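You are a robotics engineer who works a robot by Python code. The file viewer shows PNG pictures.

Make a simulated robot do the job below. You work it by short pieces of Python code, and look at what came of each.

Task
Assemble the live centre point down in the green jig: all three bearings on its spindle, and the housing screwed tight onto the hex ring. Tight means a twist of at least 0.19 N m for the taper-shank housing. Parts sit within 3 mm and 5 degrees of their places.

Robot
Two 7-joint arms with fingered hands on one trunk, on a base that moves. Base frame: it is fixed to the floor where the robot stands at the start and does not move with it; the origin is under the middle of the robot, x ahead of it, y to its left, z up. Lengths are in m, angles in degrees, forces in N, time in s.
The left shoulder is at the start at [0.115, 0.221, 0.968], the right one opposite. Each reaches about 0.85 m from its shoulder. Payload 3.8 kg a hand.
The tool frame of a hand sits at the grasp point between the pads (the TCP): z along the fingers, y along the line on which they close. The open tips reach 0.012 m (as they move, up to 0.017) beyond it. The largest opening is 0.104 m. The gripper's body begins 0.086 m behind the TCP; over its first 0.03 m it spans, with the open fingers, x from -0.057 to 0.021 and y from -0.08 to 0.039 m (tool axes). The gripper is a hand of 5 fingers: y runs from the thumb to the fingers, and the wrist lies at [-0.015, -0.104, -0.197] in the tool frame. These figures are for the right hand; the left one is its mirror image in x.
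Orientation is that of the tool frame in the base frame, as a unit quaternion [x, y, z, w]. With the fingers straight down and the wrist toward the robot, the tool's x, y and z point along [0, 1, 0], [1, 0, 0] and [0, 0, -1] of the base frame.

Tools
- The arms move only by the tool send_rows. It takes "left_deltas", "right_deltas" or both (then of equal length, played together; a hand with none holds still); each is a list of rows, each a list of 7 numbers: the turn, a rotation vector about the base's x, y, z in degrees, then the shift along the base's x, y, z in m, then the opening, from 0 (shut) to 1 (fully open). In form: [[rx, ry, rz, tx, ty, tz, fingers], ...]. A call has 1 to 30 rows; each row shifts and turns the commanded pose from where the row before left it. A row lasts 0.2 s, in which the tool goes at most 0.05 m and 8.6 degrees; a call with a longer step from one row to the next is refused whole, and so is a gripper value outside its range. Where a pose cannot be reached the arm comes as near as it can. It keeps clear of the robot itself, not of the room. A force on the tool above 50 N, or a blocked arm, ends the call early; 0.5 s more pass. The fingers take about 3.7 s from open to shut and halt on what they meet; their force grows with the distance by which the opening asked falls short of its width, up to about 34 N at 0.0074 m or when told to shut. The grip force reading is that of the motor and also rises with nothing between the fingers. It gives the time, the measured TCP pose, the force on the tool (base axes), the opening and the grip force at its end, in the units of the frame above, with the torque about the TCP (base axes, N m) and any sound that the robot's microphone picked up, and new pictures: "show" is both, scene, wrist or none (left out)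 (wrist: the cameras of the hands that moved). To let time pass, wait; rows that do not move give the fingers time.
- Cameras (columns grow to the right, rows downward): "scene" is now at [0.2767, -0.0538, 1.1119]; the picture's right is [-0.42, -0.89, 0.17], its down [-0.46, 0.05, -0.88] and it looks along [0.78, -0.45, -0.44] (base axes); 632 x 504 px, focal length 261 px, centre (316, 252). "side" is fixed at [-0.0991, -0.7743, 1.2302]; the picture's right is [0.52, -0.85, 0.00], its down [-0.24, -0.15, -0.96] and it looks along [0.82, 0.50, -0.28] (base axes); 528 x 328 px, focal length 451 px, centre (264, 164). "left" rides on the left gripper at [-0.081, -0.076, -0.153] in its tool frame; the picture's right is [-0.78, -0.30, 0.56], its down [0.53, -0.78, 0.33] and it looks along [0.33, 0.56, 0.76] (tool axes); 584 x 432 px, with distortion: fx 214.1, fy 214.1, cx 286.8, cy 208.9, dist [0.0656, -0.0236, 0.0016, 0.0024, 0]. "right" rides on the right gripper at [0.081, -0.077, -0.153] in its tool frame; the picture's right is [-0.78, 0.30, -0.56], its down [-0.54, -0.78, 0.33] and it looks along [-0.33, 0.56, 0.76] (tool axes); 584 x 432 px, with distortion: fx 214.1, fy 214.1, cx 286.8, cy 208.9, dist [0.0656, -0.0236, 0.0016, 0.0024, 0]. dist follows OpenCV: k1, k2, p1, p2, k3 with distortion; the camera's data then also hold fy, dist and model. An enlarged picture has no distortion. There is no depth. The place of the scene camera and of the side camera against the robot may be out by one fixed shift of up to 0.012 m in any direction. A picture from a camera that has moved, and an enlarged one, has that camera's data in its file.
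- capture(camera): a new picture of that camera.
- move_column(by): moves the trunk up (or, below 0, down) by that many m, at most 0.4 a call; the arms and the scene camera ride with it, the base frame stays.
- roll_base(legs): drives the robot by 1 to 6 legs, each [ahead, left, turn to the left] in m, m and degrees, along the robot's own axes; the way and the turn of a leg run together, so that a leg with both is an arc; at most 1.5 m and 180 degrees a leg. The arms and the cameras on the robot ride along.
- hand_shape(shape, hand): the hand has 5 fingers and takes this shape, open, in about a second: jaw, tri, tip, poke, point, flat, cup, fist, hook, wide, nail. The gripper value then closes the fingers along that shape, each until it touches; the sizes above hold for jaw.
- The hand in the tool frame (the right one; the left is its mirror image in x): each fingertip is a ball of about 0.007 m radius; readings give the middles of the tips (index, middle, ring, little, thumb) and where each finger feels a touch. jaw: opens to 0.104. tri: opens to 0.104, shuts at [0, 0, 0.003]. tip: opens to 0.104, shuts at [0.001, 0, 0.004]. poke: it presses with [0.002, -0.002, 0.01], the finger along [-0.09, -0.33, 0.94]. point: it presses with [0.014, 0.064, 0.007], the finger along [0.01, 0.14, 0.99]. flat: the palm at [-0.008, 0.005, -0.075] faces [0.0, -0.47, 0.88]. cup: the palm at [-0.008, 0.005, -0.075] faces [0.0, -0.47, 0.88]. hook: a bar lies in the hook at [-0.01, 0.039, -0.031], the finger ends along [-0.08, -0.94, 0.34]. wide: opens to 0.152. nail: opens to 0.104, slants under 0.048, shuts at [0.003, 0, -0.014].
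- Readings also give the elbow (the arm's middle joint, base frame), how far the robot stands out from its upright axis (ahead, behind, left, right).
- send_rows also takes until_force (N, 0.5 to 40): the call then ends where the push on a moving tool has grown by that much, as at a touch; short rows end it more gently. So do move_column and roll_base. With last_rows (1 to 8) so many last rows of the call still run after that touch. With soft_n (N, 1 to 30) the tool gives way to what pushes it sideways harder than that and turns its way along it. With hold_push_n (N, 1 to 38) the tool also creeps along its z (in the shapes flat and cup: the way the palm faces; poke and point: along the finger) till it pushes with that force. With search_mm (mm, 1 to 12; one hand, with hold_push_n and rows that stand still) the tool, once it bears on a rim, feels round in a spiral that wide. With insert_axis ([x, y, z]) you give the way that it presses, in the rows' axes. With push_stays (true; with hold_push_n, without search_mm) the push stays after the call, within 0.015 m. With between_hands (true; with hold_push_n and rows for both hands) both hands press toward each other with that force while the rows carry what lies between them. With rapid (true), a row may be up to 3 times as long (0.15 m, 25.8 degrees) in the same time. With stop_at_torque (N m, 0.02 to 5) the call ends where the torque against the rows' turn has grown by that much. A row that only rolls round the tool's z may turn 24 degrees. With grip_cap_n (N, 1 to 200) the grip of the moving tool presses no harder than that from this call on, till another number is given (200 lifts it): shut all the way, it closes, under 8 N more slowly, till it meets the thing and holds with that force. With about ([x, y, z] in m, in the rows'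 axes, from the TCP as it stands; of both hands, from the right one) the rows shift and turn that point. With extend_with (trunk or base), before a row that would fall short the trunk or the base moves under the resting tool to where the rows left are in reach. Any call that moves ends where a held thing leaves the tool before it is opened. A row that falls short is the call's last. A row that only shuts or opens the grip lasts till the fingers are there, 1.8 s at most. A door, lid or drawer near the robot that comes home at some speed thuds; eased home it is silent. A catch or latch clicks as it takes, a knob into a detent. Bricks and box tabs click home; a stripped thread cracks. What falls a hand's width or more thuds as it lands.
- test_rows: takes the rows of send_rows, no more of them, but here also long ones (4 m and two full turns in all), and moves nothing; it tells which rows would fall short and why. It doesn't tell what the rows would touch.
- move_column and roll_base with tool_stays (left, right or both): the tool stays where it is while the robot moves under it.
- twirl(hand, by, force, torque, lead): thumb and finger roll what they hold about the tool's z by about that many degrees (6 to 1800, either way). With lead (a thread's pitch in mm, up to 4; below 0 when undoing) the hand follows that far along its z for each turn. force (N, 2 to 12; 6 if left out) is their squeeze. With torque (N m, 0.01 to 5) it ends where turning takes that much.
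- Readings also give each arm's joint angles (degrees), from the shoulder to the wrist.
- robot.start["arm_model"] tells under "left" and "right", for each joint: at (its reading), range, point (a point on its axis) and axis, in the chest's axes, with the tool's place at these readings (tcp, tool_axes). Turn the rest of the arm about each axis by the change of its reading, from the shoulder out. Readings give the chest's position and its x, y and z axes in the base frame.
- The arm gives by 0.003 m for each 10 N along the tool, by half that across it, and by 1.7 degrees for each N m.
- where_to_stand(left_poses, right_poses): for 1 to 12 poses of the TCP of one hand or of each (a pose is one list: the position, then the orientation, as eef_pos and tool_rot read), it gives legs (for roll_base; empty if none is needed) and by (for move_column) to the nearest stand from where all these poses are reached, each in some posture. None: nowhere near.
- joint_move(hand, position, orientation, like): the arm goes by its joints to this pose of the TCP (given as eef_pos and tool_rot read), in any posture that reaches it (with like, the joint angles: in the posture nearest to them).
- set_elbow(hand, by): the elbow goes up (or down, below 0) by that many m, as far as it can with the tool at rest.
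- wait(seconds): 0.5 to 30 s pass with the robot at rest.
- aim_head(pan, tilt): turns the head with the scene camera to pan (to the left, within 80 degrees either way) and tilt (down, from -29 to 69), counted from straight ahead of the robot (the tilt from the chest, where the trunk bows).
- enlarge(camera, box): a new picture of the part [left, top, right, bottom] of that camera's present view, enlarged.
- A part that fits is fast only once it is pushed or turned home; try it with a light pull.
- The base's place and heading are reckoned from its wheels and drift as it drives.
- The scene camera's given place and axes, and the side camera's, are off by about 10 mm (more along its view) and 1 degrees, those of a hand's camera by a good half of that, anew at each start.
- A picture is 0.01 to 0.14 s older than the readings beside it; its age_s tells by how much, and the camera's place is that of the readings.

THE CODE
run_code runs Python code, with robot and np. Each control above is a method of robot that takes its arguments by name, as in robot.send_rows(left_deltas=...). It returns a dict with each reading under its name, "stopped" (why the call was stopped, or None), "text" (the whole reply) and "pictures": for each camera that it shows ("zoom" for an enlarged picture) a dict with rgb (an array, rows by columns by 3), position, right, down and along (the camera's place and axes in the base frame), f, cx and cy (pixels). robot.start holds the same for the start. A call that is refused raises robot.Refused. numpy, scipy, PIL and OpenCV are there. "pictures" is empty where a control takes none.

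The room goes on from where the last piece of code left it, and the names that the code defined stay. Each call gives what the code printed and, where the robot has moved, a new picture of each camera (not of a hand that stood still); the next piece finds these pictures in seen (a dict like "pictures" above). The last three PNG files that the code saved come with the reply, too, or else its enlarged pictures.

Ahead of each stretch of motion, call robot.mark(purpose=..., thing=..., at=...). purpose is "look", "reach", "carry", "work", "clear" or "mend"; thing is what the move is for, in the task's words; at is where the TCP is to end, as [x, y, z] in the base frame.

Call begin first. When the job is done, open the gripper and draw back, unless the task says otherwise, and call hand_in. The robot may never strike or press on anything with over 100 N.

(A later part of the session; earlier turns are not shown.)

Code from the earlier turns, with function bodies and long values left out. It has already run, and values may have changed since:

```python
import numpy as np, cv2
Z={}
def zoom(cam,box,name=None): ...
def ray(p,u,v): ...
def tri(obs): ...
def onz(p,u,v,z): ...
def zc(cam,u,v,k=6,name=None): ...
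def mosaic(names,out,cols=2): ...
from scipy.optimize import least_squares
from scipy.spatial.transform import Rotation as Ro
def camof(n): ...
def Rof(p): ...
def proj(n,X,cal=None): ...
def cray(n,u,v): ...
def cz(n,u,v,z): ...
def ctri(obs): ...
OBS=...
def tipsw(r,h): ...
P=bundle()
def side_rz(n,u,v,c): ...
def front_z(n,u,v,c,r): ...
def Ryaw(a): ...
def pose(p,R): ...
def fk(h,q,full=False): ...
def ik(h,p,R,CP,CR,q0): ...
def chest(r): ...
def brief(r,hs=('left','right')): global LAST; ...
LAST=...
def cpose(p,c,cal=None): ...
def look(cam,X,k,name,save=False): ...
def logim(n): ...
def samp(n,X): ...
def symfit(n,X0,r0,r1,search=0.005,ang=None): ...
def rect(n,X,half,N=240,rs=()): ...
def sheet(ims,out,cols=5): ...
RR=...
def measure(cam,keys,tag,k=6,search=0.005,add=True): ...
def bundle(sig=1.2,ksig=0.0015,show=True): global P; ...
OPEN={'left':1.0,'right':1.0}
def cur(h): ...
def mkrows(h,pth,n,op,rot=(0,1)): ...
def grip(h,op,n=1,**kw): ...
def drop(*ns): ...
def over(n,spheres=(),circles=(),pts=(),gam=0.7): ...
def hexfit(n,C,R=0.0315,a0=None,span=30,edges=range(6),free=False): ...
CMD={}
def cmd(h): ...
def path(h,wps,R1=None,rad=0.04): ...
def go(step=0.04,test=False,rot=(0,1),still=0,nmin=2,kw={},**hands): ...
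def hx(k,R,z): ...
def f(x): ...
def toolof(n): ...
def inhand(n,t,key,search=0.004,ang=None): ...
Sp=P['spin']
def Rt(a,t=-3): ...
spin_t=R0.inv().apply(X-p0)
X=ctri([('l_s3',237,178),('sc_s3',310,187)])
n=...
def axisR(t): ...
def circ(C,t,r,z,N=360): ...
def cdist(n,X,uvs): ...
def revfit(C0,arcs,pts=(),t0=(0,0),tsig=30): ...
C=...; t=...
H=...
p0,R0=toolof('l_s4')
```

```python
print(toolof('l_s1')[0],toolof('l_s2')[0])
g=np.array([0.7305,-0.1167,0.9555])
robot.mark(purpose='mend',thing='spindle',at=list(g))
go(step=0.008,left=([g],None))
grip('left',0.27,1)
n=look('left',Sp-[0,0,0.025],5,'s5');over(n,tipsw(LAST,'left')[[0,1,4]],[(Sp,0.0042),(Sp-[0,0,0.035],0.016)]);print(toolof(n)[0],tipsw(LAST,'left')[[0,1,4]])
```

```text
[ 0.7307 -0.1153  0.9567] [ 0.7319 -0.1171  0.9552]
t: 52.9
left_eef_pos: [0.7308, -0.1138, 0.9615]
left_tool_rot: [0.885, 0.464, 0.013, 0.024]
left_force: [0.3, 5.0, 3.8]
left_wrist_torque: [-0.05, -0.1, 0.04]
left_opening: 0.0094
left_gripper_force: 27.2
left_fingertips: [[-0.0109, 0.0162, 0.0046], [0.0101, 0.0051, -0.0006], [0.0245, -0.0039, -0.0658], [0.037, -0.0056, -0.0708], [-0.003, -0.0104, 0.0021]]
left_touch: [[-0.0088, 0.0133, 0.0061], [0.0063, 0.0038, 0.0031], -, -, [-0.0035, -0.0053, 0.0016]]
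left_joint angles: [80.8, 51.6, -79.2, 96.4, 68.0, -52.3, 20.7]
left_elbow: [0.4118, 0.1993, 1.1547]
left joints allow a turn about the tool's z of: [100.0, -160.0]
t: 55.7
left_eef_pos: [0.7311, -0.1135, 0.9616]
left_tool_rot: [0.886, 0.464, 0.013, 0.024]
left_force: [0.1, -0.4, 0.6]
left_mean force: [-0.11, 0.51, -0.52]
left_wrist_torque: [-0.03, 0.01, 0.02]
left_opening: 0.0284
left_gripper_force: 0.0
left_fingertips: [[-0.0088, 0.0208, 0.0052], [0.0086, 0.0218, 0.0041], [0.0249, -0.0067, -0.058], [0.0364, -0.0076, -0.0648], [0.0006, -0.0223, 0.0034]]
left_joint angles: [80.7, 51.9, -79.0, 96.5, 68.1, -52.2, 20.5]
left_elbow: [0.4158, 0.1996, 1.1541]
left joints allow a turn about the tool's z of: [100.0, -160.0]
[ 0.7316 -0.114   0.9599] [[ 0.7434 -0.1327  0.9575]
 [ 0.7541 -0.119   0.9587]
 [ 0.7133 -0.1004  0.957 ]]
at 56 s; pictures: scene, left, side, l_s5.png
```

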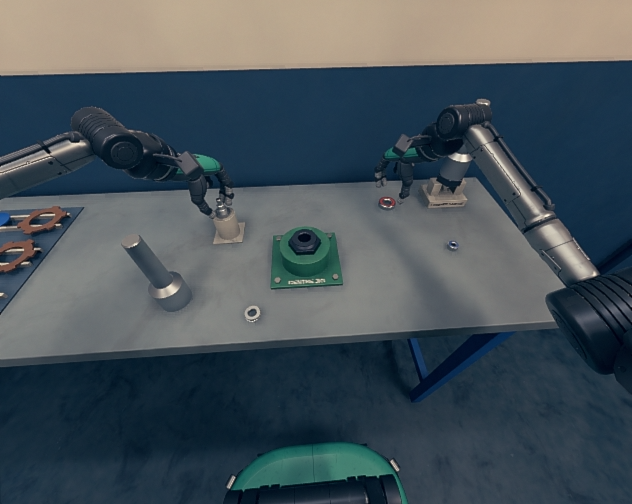

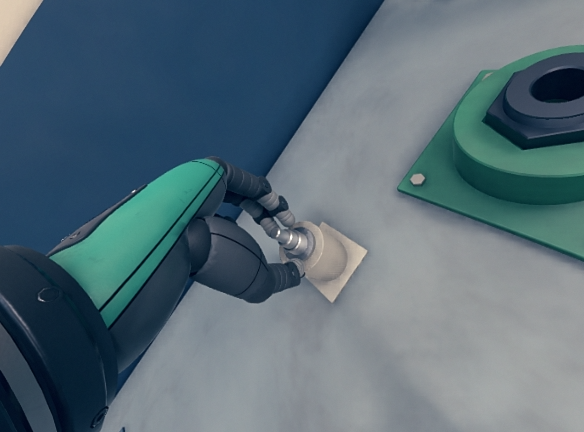

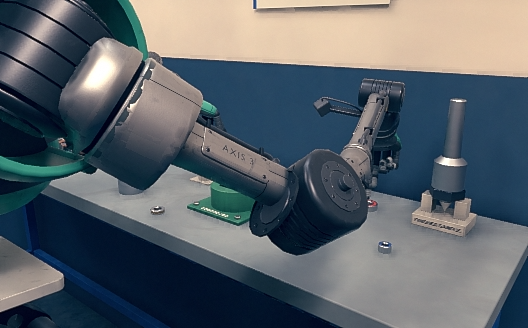

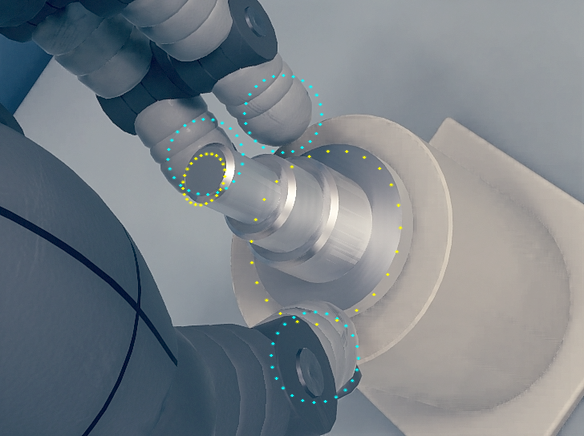

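```python
print(LAST['text']);print(CMD)
C,t=revfit(Sp,[('l_s5',0.016,-0.035,[(350,144),(390,170),(403,220),(390,275),(355,310),(252,265),(275,305)]),('l_s5',0.024,-0.039,[(350,114),(420,150),(447,220),(430,300),(370,355),(231,260),(250,315)])],[('l_s5',0,(206,173))],tsig=0.2)
p0,R0=toolof('l_s5');print(C-Sp,C-p0)
print(robot.test_rows(left_deltas=[[0,0,0,0,0,0,0.27]])['text'])
```

```text
t: 55.7
left_eef_pos: [0.7311, -0.1135, 0.9616]
left_tool_rot: [0.886, 0.464, 0.013, 0.024]
left_force: [0.1, -0.4, 0.6]
left_mean force: [-0.11, 0.51, -0.52]
left_wrist_torque: [-0.03, 0.01, 0.02]
left_opening: 0.0284
left_gripper_force: 0.0
left_shape: tri
left_fingertips: [[-0.0088, 0.0208, 0.0052], [0.0086, 0.0218, 0.0041], [0.0249, -0.0067, -0.058], [0.0364, -0.0076, -0.0648], [0.0006, -0.0223, 0.0034]]
left_joint angles: [80.7, 51.9, -79.0, 96.5, 68.1, -52.2, 20.5]
left_elbow: [0.4158, 0.1996, 1.1541]
right_eef_pos: [0.753, -0.5055, 0.9264]
right_tool_rot: [0.611, 0.792, -0.002, -0.001]
right_force: [0.1, 0.4, -0.2]
right_mean force: [0.01, -0.26, -0.08]
right_wrist_torque: [0.01, 0.03, -0.03]
right_opening: 0.0576
right_gripper_force: 0.1
right_shape: tri
right_fingertips: [[0.0082, 0.0369, 0.0036], [-0.0086, 0.0358, 0.0041], [-0.0252, -0.0072, -0.0552], [-0.0363, -0.0085, -0.0623], [-0.0005, -0.0368, 0.0032]]
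right_joint angles: [53.9, 27.7, -28.0, 71.7, 45.1, -71.5, -6.7]
right_elbow: [0.3375, -0.5741, 1.0438]
left joints allow a turn about the tool's z of: [100.0, -160.0]
trunk travel left (down, up): [-0.273, 0.183]
robot x, y, heading: [0.1317, -0.1973, -7.1]
stands out: [0.726, 0.388, 0.505, 0.418]
chest position: [0.1251, -0.1996, 1.2026]
chest axes: [[0.9883, -0.1236, -0.0894], [0.1241, 0.9923, 0.0001], [0.0887, -0.0111, 0.996]]
head pan, tilt: [-5.0, 44.1]
{'right': (array([ 0.7538, -0.5065,  0.925 ]), Rotation.from_matrix(array([[-0.2588,  0.9659,  0.    ],
                            [ 0.9659,  0.2588,  0.    ],
                            [ 0.    ,  0.    , -1.    ]]))), 'left': (array([ 0.7305, -0.1167,  0.9555]), Rotation.from_matrix(array([[ 0.5736,  0.818 ,  0.0429],
                            [ 0.8192, -0.5728, -0.03  ],
                            [ 0.    ,  0.0523, -0.9986]])))}
fit [ 0.7333 -0.1179  0.9788] lean [-0.02 -0.06] res [ 3.3  3.8  2.6  5.2  4.4  2.6  2.4 -0.6 -7.8 -5.2 -0.7 -2.1  0.3 -5.3  0.1  0.4]
[ 0.0015 -0.0009 -0.0014] [ 0.0017 -0.0039  0.0188]
every row is in reach
left fingertips at the last pose, as now bent (base frame): [[0.743, -0.136, 0.953], [0.753, -0.121, 0.953], [0.737, -0.091, 1.014], [0.742, -0.08, 1.021], [0.712, -0.104, 0.952]]
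at 56 s; pictures: scene, side
```

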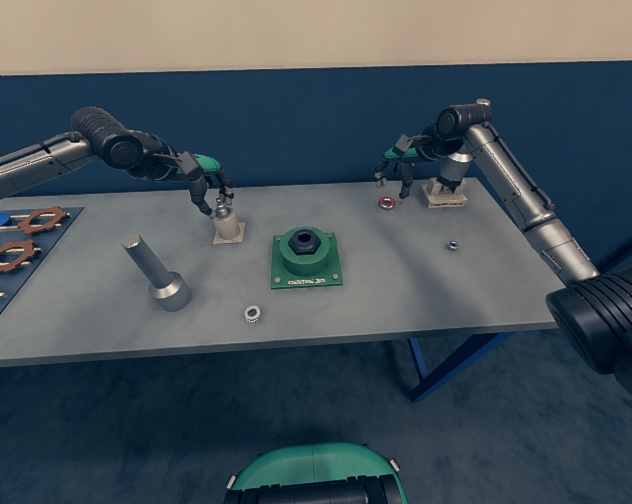

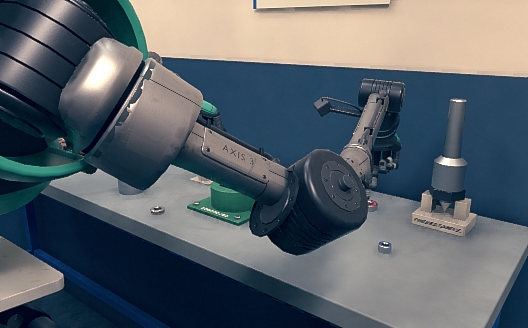

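```python
g=np.array([0.7309,-0.1168,0.9553])
go(step=0.003,nmin=2,still=1,left=([g],None))
n=look('left',Sp-[0,0,0.025],5,'s6');over(n,tipsw(LAST,'left')[[0,1,4]],[(Sp,0.0042),(Sp-[0,0,0.035],0.016)]);print(toolof(n)[0],tipsw(LAST,'left')[[0,1,4]])
```

```text
t: 56.5
left_eef_pos: [0.7314, -0.116, 0.9556]
left_tool_rot: [0.886, 0.464, 0.013, 0.024]
left_force: [-1.0, -0.6, 0.6]
left_wrist_torque: [-0.04, -0.02, 0.04]
left_opening: 0.0285
left_gripper_force: 0.1
left_fingertips: [[-0.0088, 0.0208, 0.0052], [0.0086, 0.0218, 0.0041], [0.0246, -0.0072, -0.0544], [0.037, -0.0094, -0.0616], [0.0006, -0.0223, 0.0034]]
left_joint angles: [80.3, 51.5, -79.2, 96.4, 67.5, -51.9, 20.9]
left_elbow: [0.414, 0.1998, 1.1504]
left joints allow a turn about the tool's z of: [100.0, -160.0]
[ 0.7311 -0.1157  0.9548] [[ 0.7437 -0.1352  0.9515]
 [ 0.7544 -0.1215  0.9527]
 [ 0.7136 -0.1029  0.951 ]]
at 57 s; pictures: scene, left, side, l_s6.png
```

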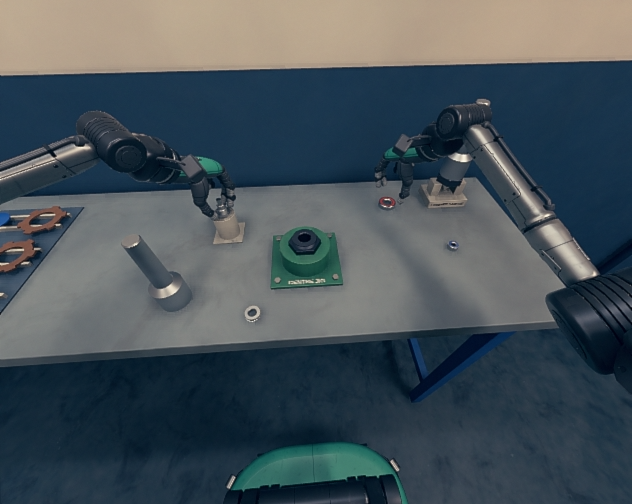

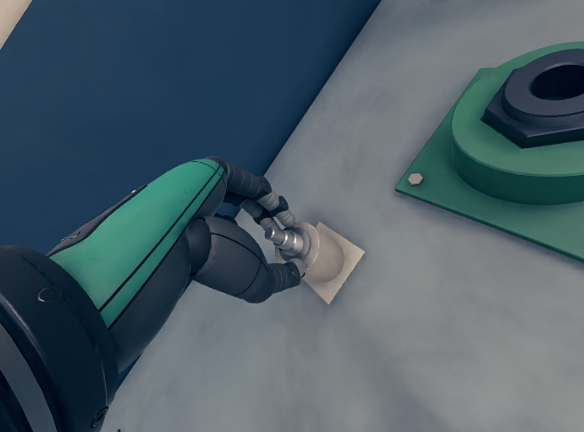

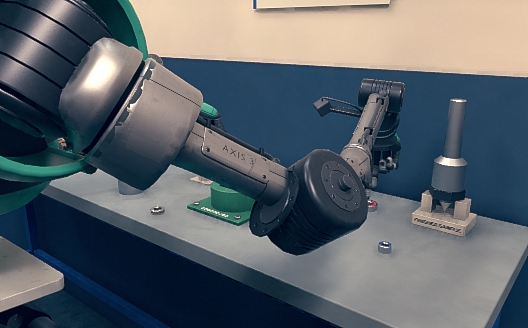

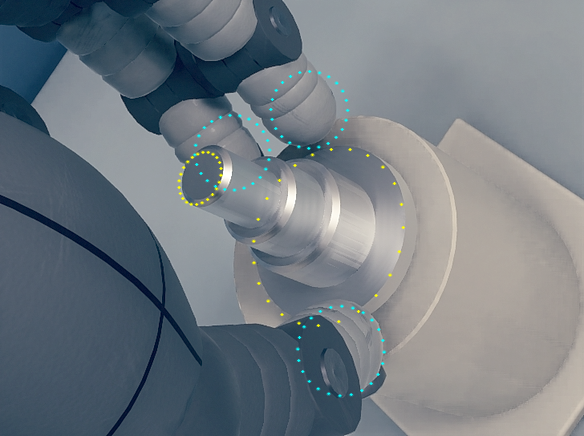

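```python
grip('left',0.0,2,grip_cap_n=14)
n=look('left',Sp-[0,0,0.025],5,'s7');over(n,tipsw(LAST,'left')[[0,1,4]],[(Sp,0.0042),(Sp-[0,0,0.035],0.016)]);print(toolof(n)[0],tipsw(LAST,'left')[[0,1,4]])
```

```text
t: 59.0
left_eef_pos: [0.7309, -0.1154, 0.9558]
left_tool_rot: [0.885, 0.464, 0.013, 0.024]
left_force: [1.2, 0.8, 0.2]
left_mean force: [0.74, 0.16, 0.09]
left_wrist_torque: [-0.04, -0.04, 0.02]
left_opening: 0.0113
left_gripper_force: 12.8
left_fingertips: [[-0.0091, 0.0139, 0.0034], [0.009, 0.0119, 0.003], [0.0245, -0.0051, -0.0654], [0.0375, -0.0056, -0.0694], [-0.0005, -0.0126, 0.0032]]
left_touch: [[-0.0067, 0.0097, 0.0034], [0.0061, 0.0083, 0.0032], -, -, [-0.0009, -0.0084, 0.0032]]
left_joint angles: [80.3, 51.6, -79.2, 96.6, 67.3, -51.9, 21.2]
left_elbow: [0.4157, 0.1979, 1.15]
left joints allow a turn about the tool's z of: [100.0, -160.0]
[ 0.7304 -0.1157  0.9556] [[ 0.7373 -0.1309  0.9532]
 [ 0.7459 -0.1148  0.9535]
 [ 0.7204 -0.1088  0.9519]]
at 59 s; pictures: scene, left, side, l_s7.png
```

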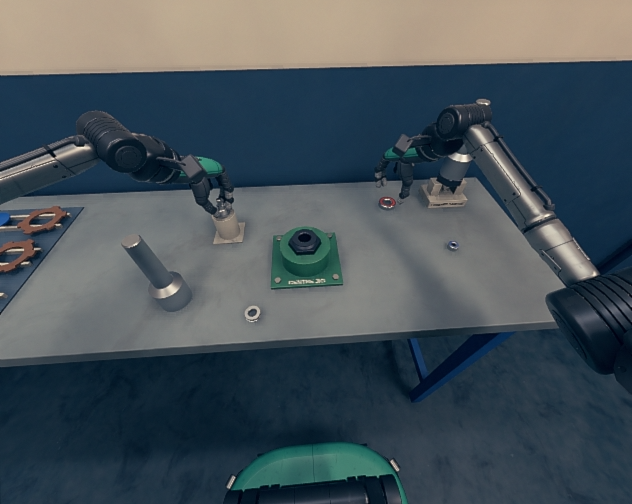

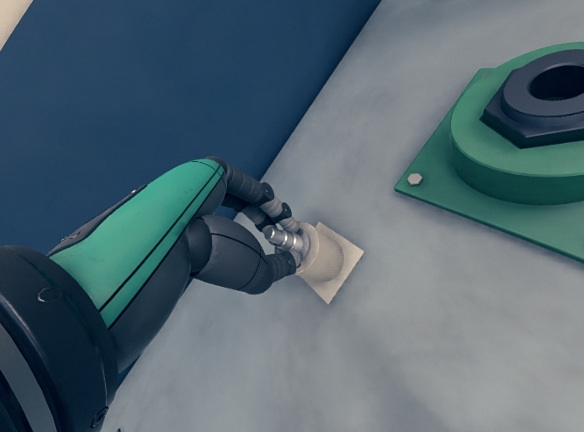

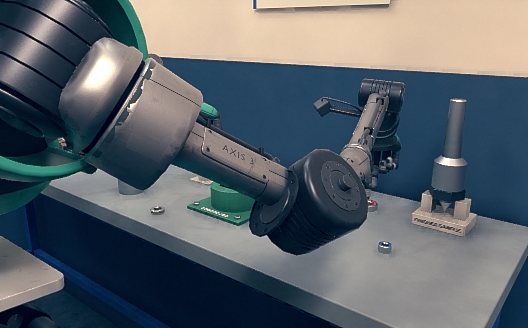

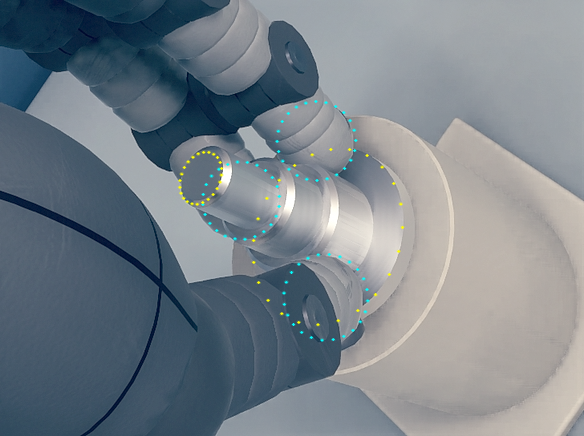

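```python
robot.mark(purpose='carry',thing='spindle',at=[0.6195,-0.273,0.962])
go(step=0.009,still=2,left=([cmd('left')[0]+[0.0003,0,0.038]],None))
n=look('left',Sp+[0,0,0.013],5,'s8');over(n,tipsw(LAST,'left')[[0,1,4]],[(Sp+[0,0,0.038],0.0042),(Sp+[0,0,0.003],0.016)]);print(toolof(n)[0])
n=look('scene',Sp+[0,0,0.0],6,'s8');over(n,[],[(Sp+[0,0,0.038],0.0042),(Sp+[0,0,0.003],0.016)]);
print(Z['l_s7']['cx'],Z['l_s7']['cy'],Z['l_s8']['cx'],Z['l_s8']['cy'])
```

```text
t: 60.9
left_eef_pos: [0.7323, -0.1165, 0.993]
left_tool_rot: [0.886, 0.464, 0.013, 0.024]
left_force: [-0.2, 0.2, -1.8]
left_mean force: [0.1, 0.1, -1.84]
left_wrist_torque: [0.01, -0.02, 0.02]
left_opening: 0.0114
left_gripper_force: 14.2
left_fingertips: [[-0.0091, 0.0139, 0.0034], [0.0086, 0.011, 0.0027], [0.0248, -0.0031, -0.0658], [0.0362, -0.0045, -0.07], [-0.0005, -0.0126, 0.0032]]
left_touch: [[-0.0076, 0.0099, 0.0042], [0.0049, 0.0077, 0.0031], -, -, [-0.0013, -0.0082, 0.0026]]
left_joint angles: [83.1, 51.6, -76.9, 97.0, 70.2, -56.3, 20.1]
left_elbow: [0.4179, 0.1994, 1.1628]
left joints allow a turn about the tool's z of: [100.0, -160.0]
[ 0.7321 -0.1165  0.9925]
293.8 53.8 293.8 46.3
at 61 s; pictures: scene, left, side, l_s8.png, sc_s8.png
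```

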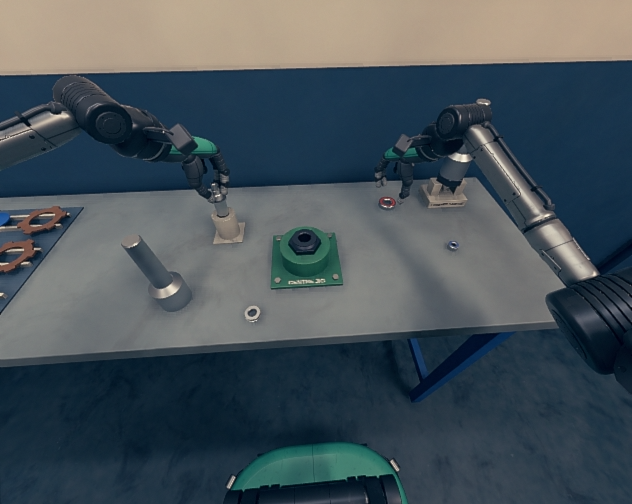

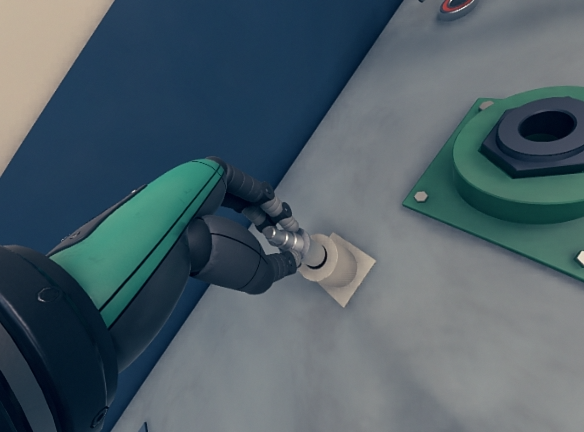

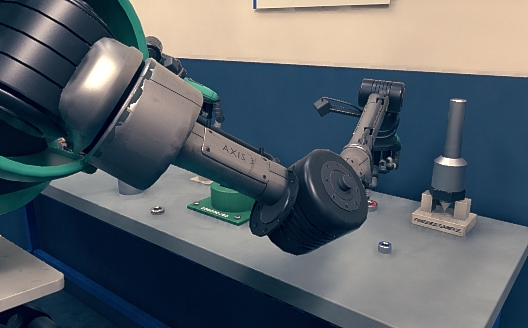

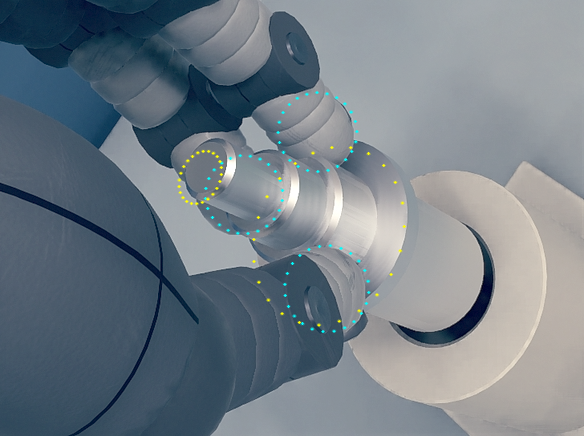

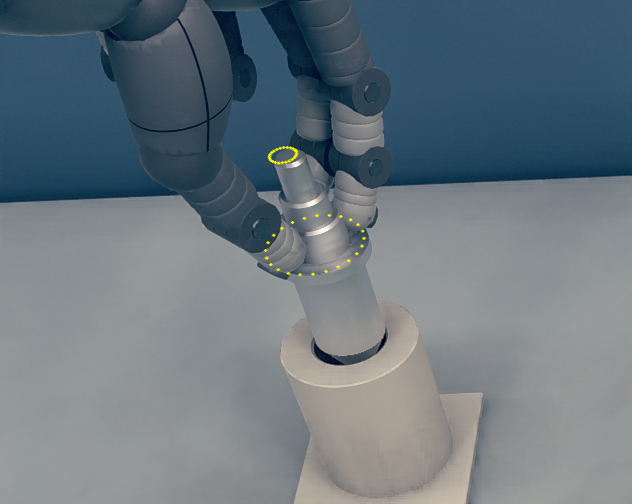

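```python
St=P['seat'].copy();p0=cmd('left')[0];Rj=Rt(-48)
g=np.array([St[0],St[1],1.001])-Ryaw(-48).apply([-0.0005,0.0015,0])
go(step=0.018,still=2,rot=(0.25,0.85),left=([[p0[0],p0[1],1.02],[p0[0],p0[1],1.04],[g[0],g[1],1.04],[g[0],g[1],1.02],g],Rj))
C0=np.array([St[0],St[1],1.001+0.025])
n=look('left',C0-[0,0,0.04],4,'s9');over(n,[],[(C0,0.0042),(C0-[0,0,0.035],0.016),(C0-[0,0,0.073],0.012),(St,0.0133),(St,0.0227)]);print(toolof(n)[0])
n=look('scene',C0-[0,0,0.05],6,'s9');over(n,[],[(C0,0.0042),(C0-[0,0,0.035],0.016),(C0-[0,0,0.073],0.012),(St,0.0133),(St,0.0227)]);
```

```text
t: 66.4
left_eef_pos: [0.6186, -0.2715, 1.0027]
left_tool_rot: [0.933, 0.36, 0.009, 0.026]
left_force: [-0.5, 0.2, -2.0]
left_mean force: [-0.19, -0.3, -2.47]
left_wrist_torque: [-0.01, 0.03, -0.05]
left_opening: 0.0104
left_gripper_force: 13.8
left_fingertips: [[-0.0108, 0.0137, 0.0037], [0.0098, 0.0109, 0.0035], [0.0248, -0.0031, -0.0658], [0.0362, -0.0045, -0.07], [-0.0005, -0.0126, 0.0032]]
left_touch: [[-0.0073, 0.0094, 0.0038], [0.0048, 0.0088, 0.0045], -, -, [-0.001, -0.0081, 0.0032]]
left_joint angles: [85.2, 37.4, -79.8, 109.5, 62.2, -62.2, 34.7]
left_elbow: [0.4597, 0.1363, 1.1621]
left joints allow a turn about the tool's z of: [180.0, -160.0]
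[ 0.6186 -0.2721  1.0017]
at 66 s; pictures: scene, left, side, l_s9.png, sc_s9.png
```

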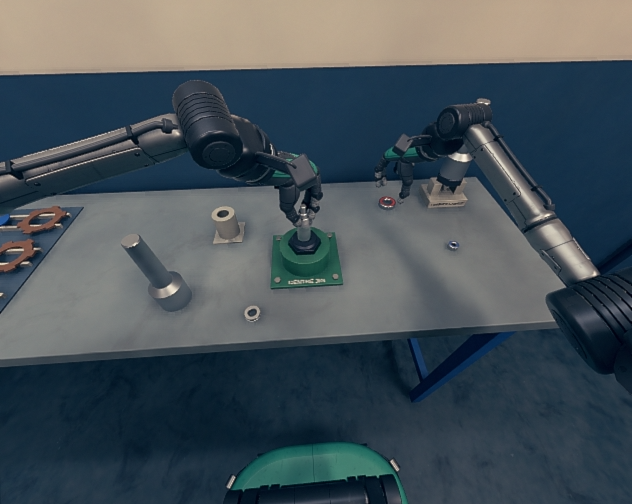

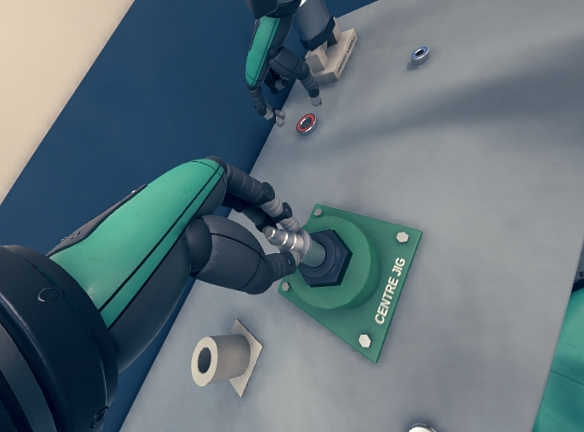

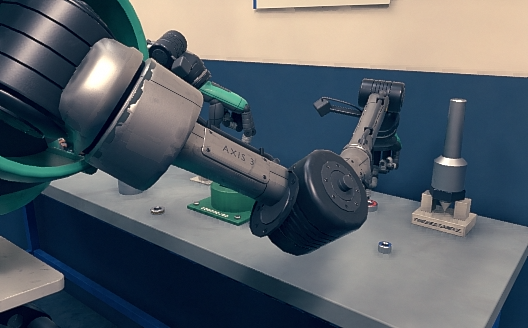

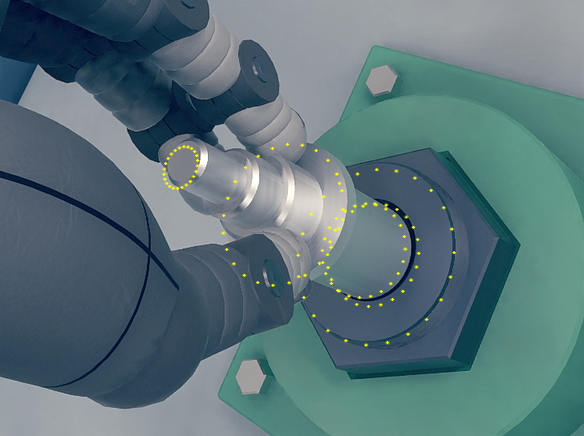

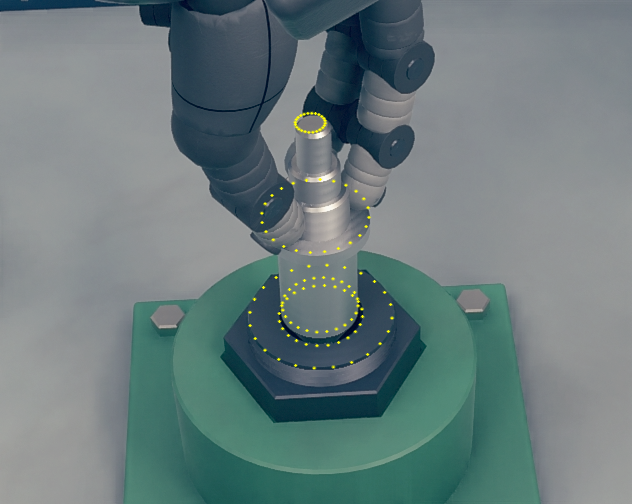

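```python
p0=cmd('left')[0]
go(step=0.0048,kw=dict(until_force=5),left=([p0+[0,-0.0003,-0.006],p0+[0,0,-0.041]],Rt(-48,-2.3)))
C0=St+[0,0,0.039]
n=look('left',C0-[0,0,0.025],4,'s10');over(n,[],[(C0,0.0042),(C0-[0,0,0.035],0.016),(St,0.0227)]);print(toolof(n)[0])
n=look('scene',C0-[0,0,0.025],6,'s10');over(n,[],[(C0,0.0042),(C0-[0,0,0.035],0.016),(St,0.0227)]);
```

```text
t: 69.8
left_eef_pos: [0.6195, -0.271, 0.9639]
left_tool_rot: [0.932, 0.361, 0.009, 0.019]
left_force: [1.6, 0.2, -0.2]
left_wrist_torque: [0.0, -0.05, -0.01]
left_opening: 0.0118
left_gripper_force: 14.3
left_fingertips: [[-0.0083, 0.0135, 0.004], [0.0098, 0.0109, 0.0035], [0.0248, -0.0031, -0.0658], [0.0362, -0.0045, -0.07], [-0.0005, -0.0126, 0.0032]]
left_touch: [[-0.0063, 0.0111, 0.0048], [0.0061, 0.009, 0.0038], -, -, [-0.0007, -0.0079, 0.0032]]
left_joint angles: [82.3, 37.0, -82.7, 108.5, 58.4, -59.2, 35.5]
left_elbow: [0.4552, 0.1345, 1.1461]
left joints allow a turn about the tool's z of: [180.0, -150.0]
stopped in row 14 (left hand): the force on the tool changed by as much as was asked; the commanded pose now lies on the row's line, as far along as the tool got
[ 0.6191 -0.272   0.9633]
at 70 s; pictures: scene, left, side, l_s10.png, sc_s10.png
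```

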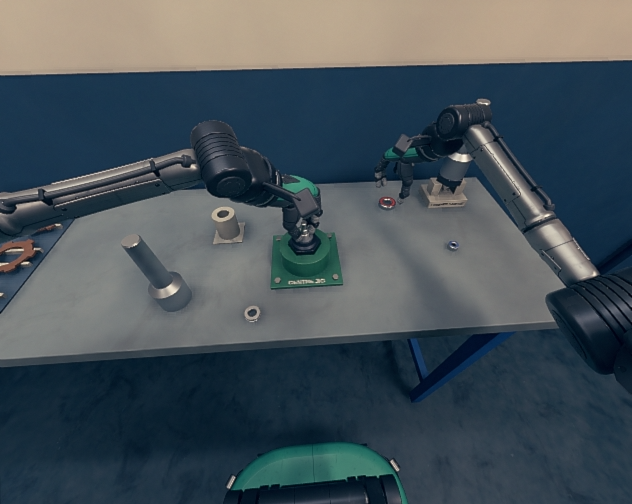

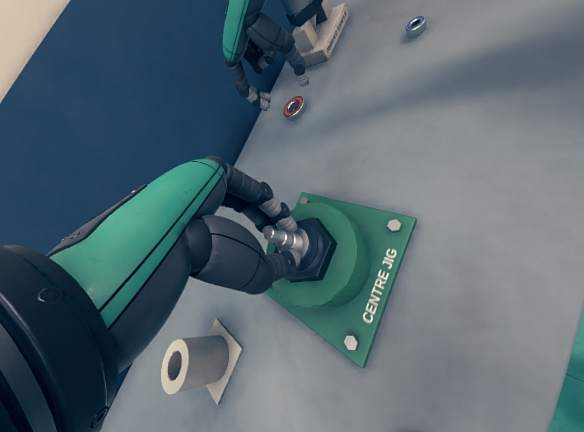

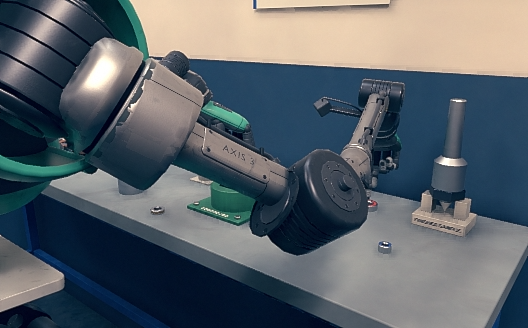

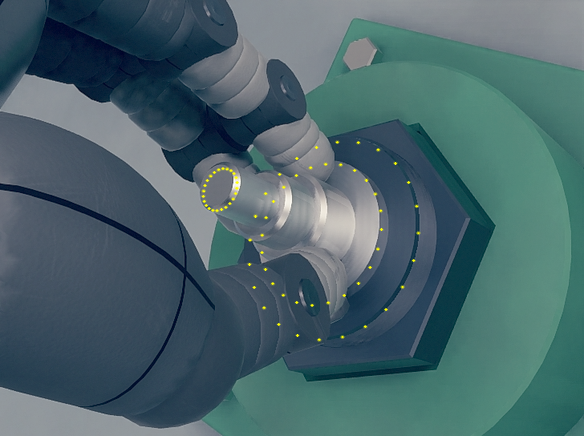

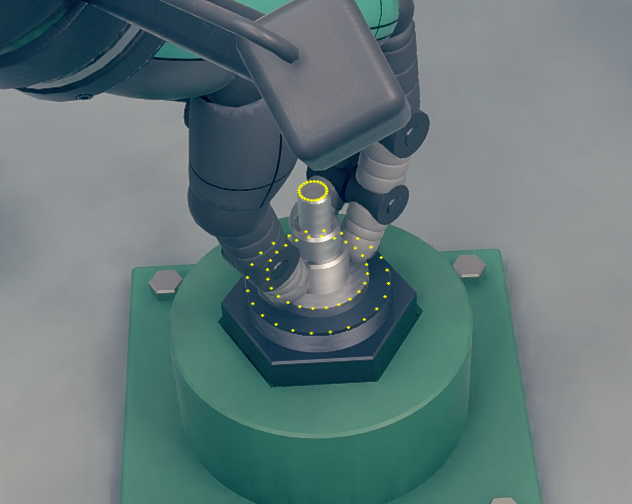

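```python
def sync(h):
    t=robot.test_rows(**{h+'_deltas':[[0,0,0,0,0,0,OPEN[h]]]});T=np.array(t[h+' fingertips at the last pose, as now bent (base frame)'])
    R=cur(h)[1];p=(T-R.apply(np.array(LAST[h+'_fingertips']))).mean(0);print('commanded',p,'measured',cur(h)[0]);CMD[h]=(p,R)
sync('left')
B=P['b2'];Rd=P['red'];TZ=0.8809
robot.mark(purpose='clear',thing='spindle',at=[B[0],B[1],0.922])
grip('left',0.40,1)
p0=cmd('left')[0];g=np.array([Rd[0]+0.0003,Rd[1],TZ+0.0115])
mv=dict(left=([p0+[0,0,0.035],p0+[0,0,0.06],[B[0],B[1],1.0],[B[0],B[1],0.922]],Rt(-35,-1.5),0.40),right=([g],Rt(15,-1),0.53))
t=go(test=True,rot=(0.25,1),**mv);print(t['text'])
if 'every row is in reach' in t['text']:
    robot.mark(purpose='reach',thing='red bearing',at=list(g))
    go(step=0.03,rot=(0.25,1),**mv)
    P['top']=St+[0,0,0.039];OBS['top']=[];RR['top']=RR['spin']
    ims=measure('left',['b2'],'e',k=4)+measure('right',['red'],'e',k=3.5)
    sheet(ims,'m',3)
    n=look('left',C0-[0,0,0.025],5,'s11');over(n,[],[(C0,0.0042),(C0-[0,0,0.035],0.016),(St,0.0227)])
```

```text
commanded [ 0.6192 -0.2717  0.9633] measured [ 0.6195 -0.271   0.9639]
t: 71.4
left_eef_pos: [0.6179, -0.272, 0.9626]
left_tool_rot: [0.932, 0.361, 0.009, 0.019]
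left_force: [0.1, 0.4, 0.5]
left_mean force: [0.68, 0.13, 0.14]
left_wrist_torque: [-0.02, 0.01, -0.02]
left_opening: 0.0408
left_gripper_force: 0.2
left_fingertips: [[-0.0075, 0.0284, 0.0039], [0.0093, 0.0283, 0.0036], [0.0248, -0.0072, -0.0568], [0.0373, -0.0081, -0.0635], [-0.0004, -0.0287, 0.0035]]
left_joint angles: [82.2, 36.9, -82.8, 108.4, 58.3, -59.2, 35.6]
left_elbow: [0.4565, 0.1362, 1.1446]
left joints allow a turn about the tool's z of: [180.0, -150.0]
every row is in reach
left fingertips at the last pose, as now bent (base frame): [[0.532, -0.182, 0.919], [0.542, -0.169, 0.919], [0.522, -0.134, 0.978], [0.528, -0.124, 0.985], [0.49, -0.143, 0.919]]
right fingertips at the last pose, as now bent (base frame): [[0.786, -0.49, 0.89], [0.79, -0.507, 0.89], [0.752, -0.533, 0.948], [0.754, -0.544, 0.955], [0.718, -0.516, 0.89]]
t: 74.7
left_eef_pos: [0.5118, -0.1588, 0.9215]
left_tool_rot: [0.888, 0.459, 0.005, 0.014]
left_force: [-0.1, 0.2, -0.8]
left_wrist_torque: [0.0, -0.02, 0.0]
left_opening: 0.0408
left_gripper_force: 0.1
left_fingertips: [[-0.0075, 0.0284, 0.0039], [0.0093, 0.0283, 0.0036], [0.0248, -0.0072, -0.0568], [0.0363, -0.0081, -0.0622], [-0.0004, -0.0287, 0.0035]]
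left_joint angles: [73.3, 62.6, -86.4, 139.8, 39.7, -63.7, 57.4]
left_elbow: [0.3726, 0.2411, 1.1386]
right_eef_pos: [0.7533, -0.5079, 0.8927]
right_tool_rot: [0.611, 0.792, 0.006, 0.005]
right_force: [-0.7, -0.1, -0.3]
right_wrist_torque: [0.02, -0.02, 0.01]
right_opening: 0.0546
right_gripper_force: 0.1
right_fingertips: [[0.0081, 0.0337, 0.0044], [-0.009, 0.0346, 0.0037], [-0.0252, -0.0072, -0.0552], [-0.0359, -0.0082, -0.0615], [-0.0002, -0.0361, 0.0038]]
right_joint angles: [50.4, 27.5, -27.9, 70.9, 44.7, -66.6, -7.9]
right_elbow: [0.3258, -0.5719, 1.0311]
left joints allow a turn about the tool's z of: [230.0, -110.0]
right joints allow a turn about the tool's z of: [110.0, -50.0]
l_eb2 [0.24 0.03 0.  ]
r_ered [ 0.04 -0.6   0.  ]
at 75 s; pictures: scene, right, left, side, m.png, l_s11.png
```

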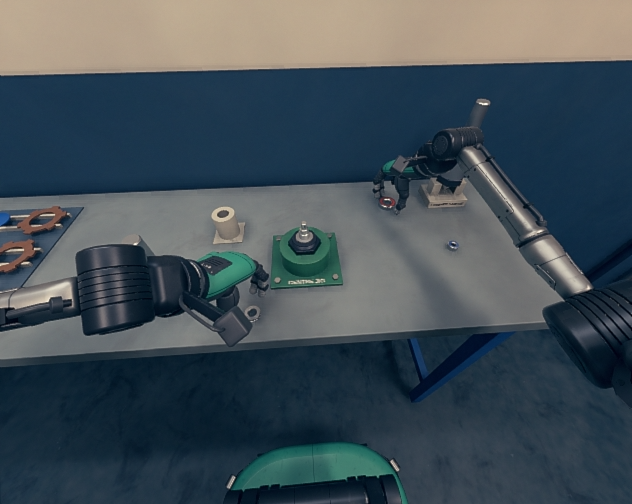

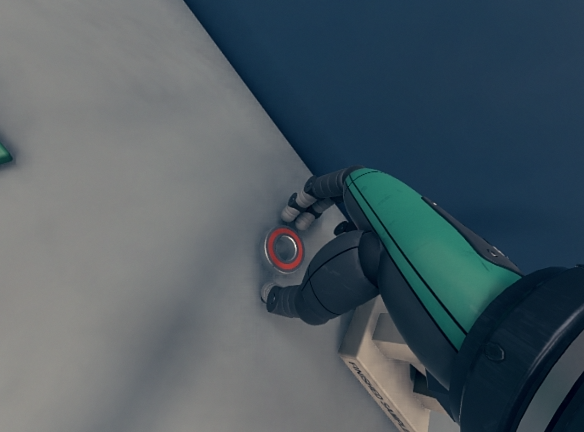

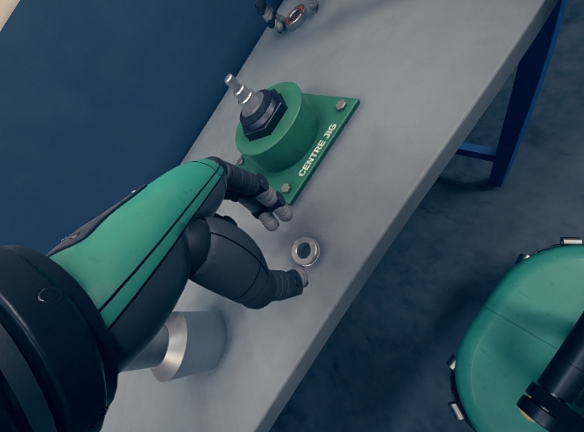

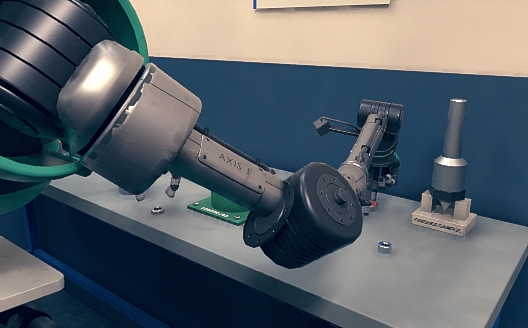

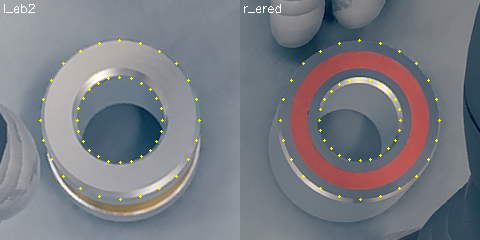

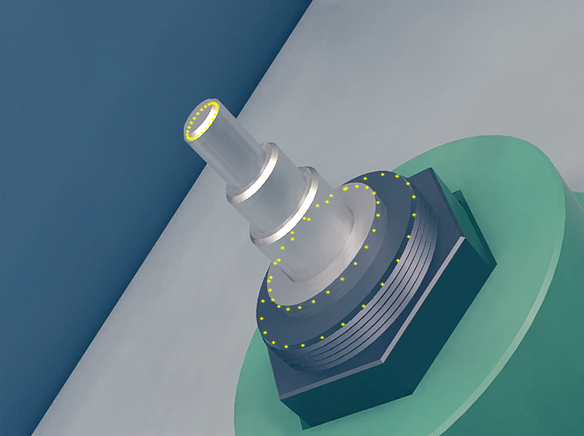

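```python
grip('right',0.0,2,grip_cap_n=11)
n=look('right',Rd,3.5,'r1');X=symfit(n,Rd,*RR['red']);p0,R0=toolof(n);red_t=R0.inv().apply(X-p0);print(red_t,X-Rd,tipsw(LAST,'right')[[0,1,4]]);over(n)
robot.mark(purpose='carry',thing='red bearing',at=[St[0],St[1],0.9636])
go(step=0.007,still=2,right=([cmd('right')[0]+[0,0,0.014]],None))
n=look('right',Rd+[0,0,0.014],3.5,'r2');print(inhand(n,red_t,'red'));over(n);
```

```text
t: 76.7
right_eef_pos: [0.7535, -0.5079, 0.8926]
right_tool_rot: [0.611, 0.792, 0.006, 0.005]
right_force: [0.1, -0.7, 0.8]
right_mean force: [-0.09, 0.1, 0.14]
right_wrist_torque: [-0.01, 0.0, 0.0]
right_opening: 0.0355
right_gripper_force: 11.0
right_fingertips: [[0.0089, 0.0234, 0.004], [-0.0087, 0.0239, 0.0039], [-0.0239, -0.0072, -0.062], [-0.0358, -0.0074, -0.0683], [0.0003, -0.0264, 0.0029]]
right_touch: [[0.0082, 0.0193, 0.0036], [-0.0074, 0.0186, 0.004], -, -, [0.0002, -0.0207, 0.003]]
right_joint angles: [50.5, 27.5, -27.9, 70.7, 44.7, -66.6, -8.0]
right_elbow: [0.3258, -0.5719, 1.0311]
right joints allow a turn about the tool's z of: [110.0, -50.0]
[ 0.0005 -0.0012 -0.0007] [-0.0022 -0.0015  0.    ] [[ 0.7739 -0.4933  0.889 ]
 [ 0.7789 -0.5102  0.8891]
 [ 0.7279 -0.5143  0.8893]]
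t: 78.0
right_eef_pos: [0.7527, -0.5065, 0.9087]
right_tool_rot: [0.611, 0.792, 0.006, 0.005]
right_force: [0.3, 0.0, -1.1]
right_mean force: [0.0, 0.14, -0.76]
right_wrist_torque: [-0.03, 0.02, 0.02]
right_opening: 0.0355
right_gripper_force: 10.5
right_fingertips: [[0.0089, 0.0234, 0.004], [-0.0087, 0.0239, 0.0039], [-0.025, -0.005, -0.0649], [-0.0367, -0.0053, -0.0719], [-0.0007, -0.0263, 0.0031]]
right_touch: [[0.0081, 0.019, 0.0049], [-0.0069, 0.0191, 0.0044], -, -, [0.0012, -0.0208, 0.003]]
right_joint angles: [51.6, 27.6, -27.8, 71.5, 44.8, -68.3, -7.3]
right_elbow: [0.3308, -0.5722, 1.0326]
right joints allow a turn about the tool's z of: [110.0, -50.0]
(array([ 0.0005, -0.0013, -0.0007]), array([ 0.7524, -0.5072,  0.907 ]))
at 78 s; pictures: scene, right, side, r_r1.png, r_r2.png
```

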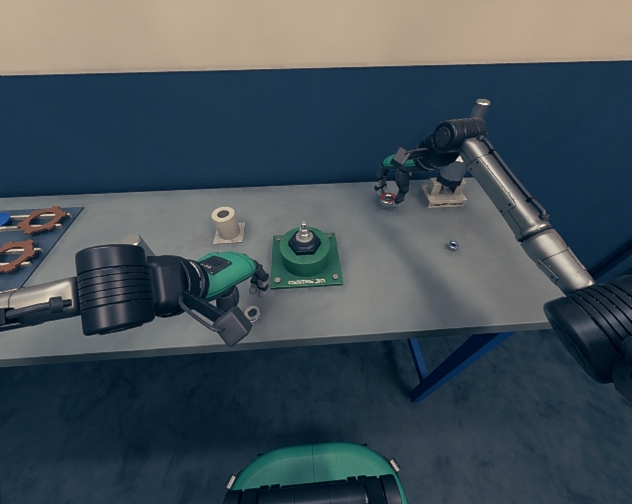

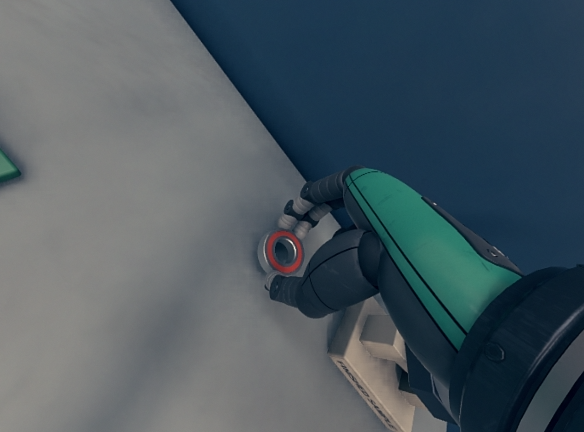

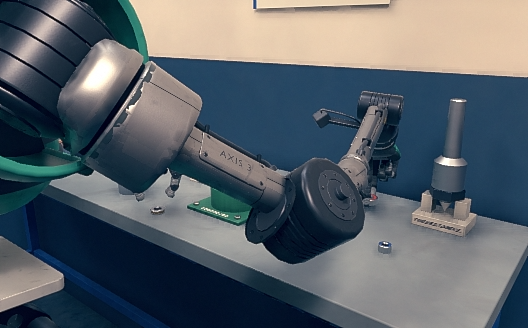

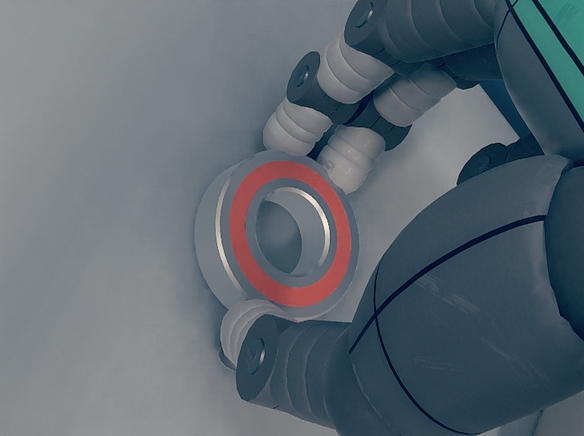

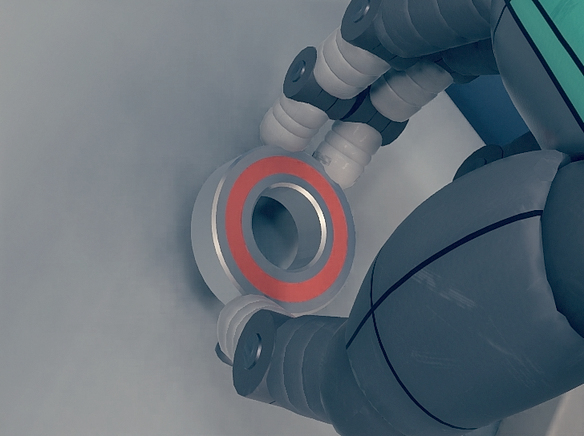

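```python
p0=cmd('right')[0];Rj=Rt(48,-1);red_t=np.array([0.0003,-0.0012,-0.0005])
g=np.array([St[0],St[1],St[2]+0.016+0.004+0.012])-Rj.apply(red_t);print(g)
mv=dict(right=([p0+(g-p0)*[0.1,0.1,0]+[0,0,0.09],[g[0],g[1],1.025],[g[0],g[1],1.003],g],Rj))
t=go(test=True,rot=(0.15,0.8),**mv);print(t['text'])
if 'every row is in reach' in t['text']:
    go(step=0.026,still=2,rot=(0.15,0.8),**mv)
    cs=[(C0,0.0042),(St+[0,0,0.032],0.0177),(St,0.0227)]
    n=look('right',St+[0,0,0.025],3.5,'r3');t,X=inhand(n,red_t,'red');print(t,X-St);over(n,[],cs)
    n=look('left',St+[0,0,0.025],5,'r3');over(n,[],cs)
    n=look('scene',St+[0,0,0.025],6,'r3');over(n,[],cs)
```

```text
[ 0.6211 -0.2728  0.9796]
every row is in reach
right fingertips at the last pose, as now bent (base frame): [[0.629, -0.249, 0.977], [0.643, -0.261, 0.977], [0.634, -0.294, 1.045], [0.643, -0.302, 1.051], [0.602, -0.293, 0.977]]
t: 83.1
right_eef_pos: [0.6217, -0.2718, 0.9802]
right_tool_rot: [0.362, 0.932, 0.006, 0.0]
right_force: [-0.7, -0.1, 0.0]
right_mean force: [-0.16, -0.01, -0.28]
right_wrist_torque: [0.01, 0.05, -0.03]
right_opening: 0.035
right_gripper_force: 11.2
right_fingertips: [[0.0089, 0.0234, 0.004], [-0.0087, 0.0239, 0.0039], [-0.025, -0.005, -0.0649], [-0.0367, -0.0053, -0.0719], [-0.0007, -0.0263, 0.0031]]
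right_touch: [[0.0072, 0.0196, 0.0039], [-0.0066, 0.0197, 0.004], -, -, [0.0002, -0.0215, 0.0036]]
right_joint angles: [48.7, 21.0, -37.2, 104.6, 51.6, -85.8, -4.1]
right_elbow: [0.3331, -0.5408, 1.0108]
right joints allow a turn about the tool's z of: [80.0, -160.0]
[ 0.0005 -0.0013 -0.0005] [-0.0018  0.0024  0.0306]
at 83 s; pictures: scene, right, side, r_r3.png, l_r3.png, sc_r3.png
```

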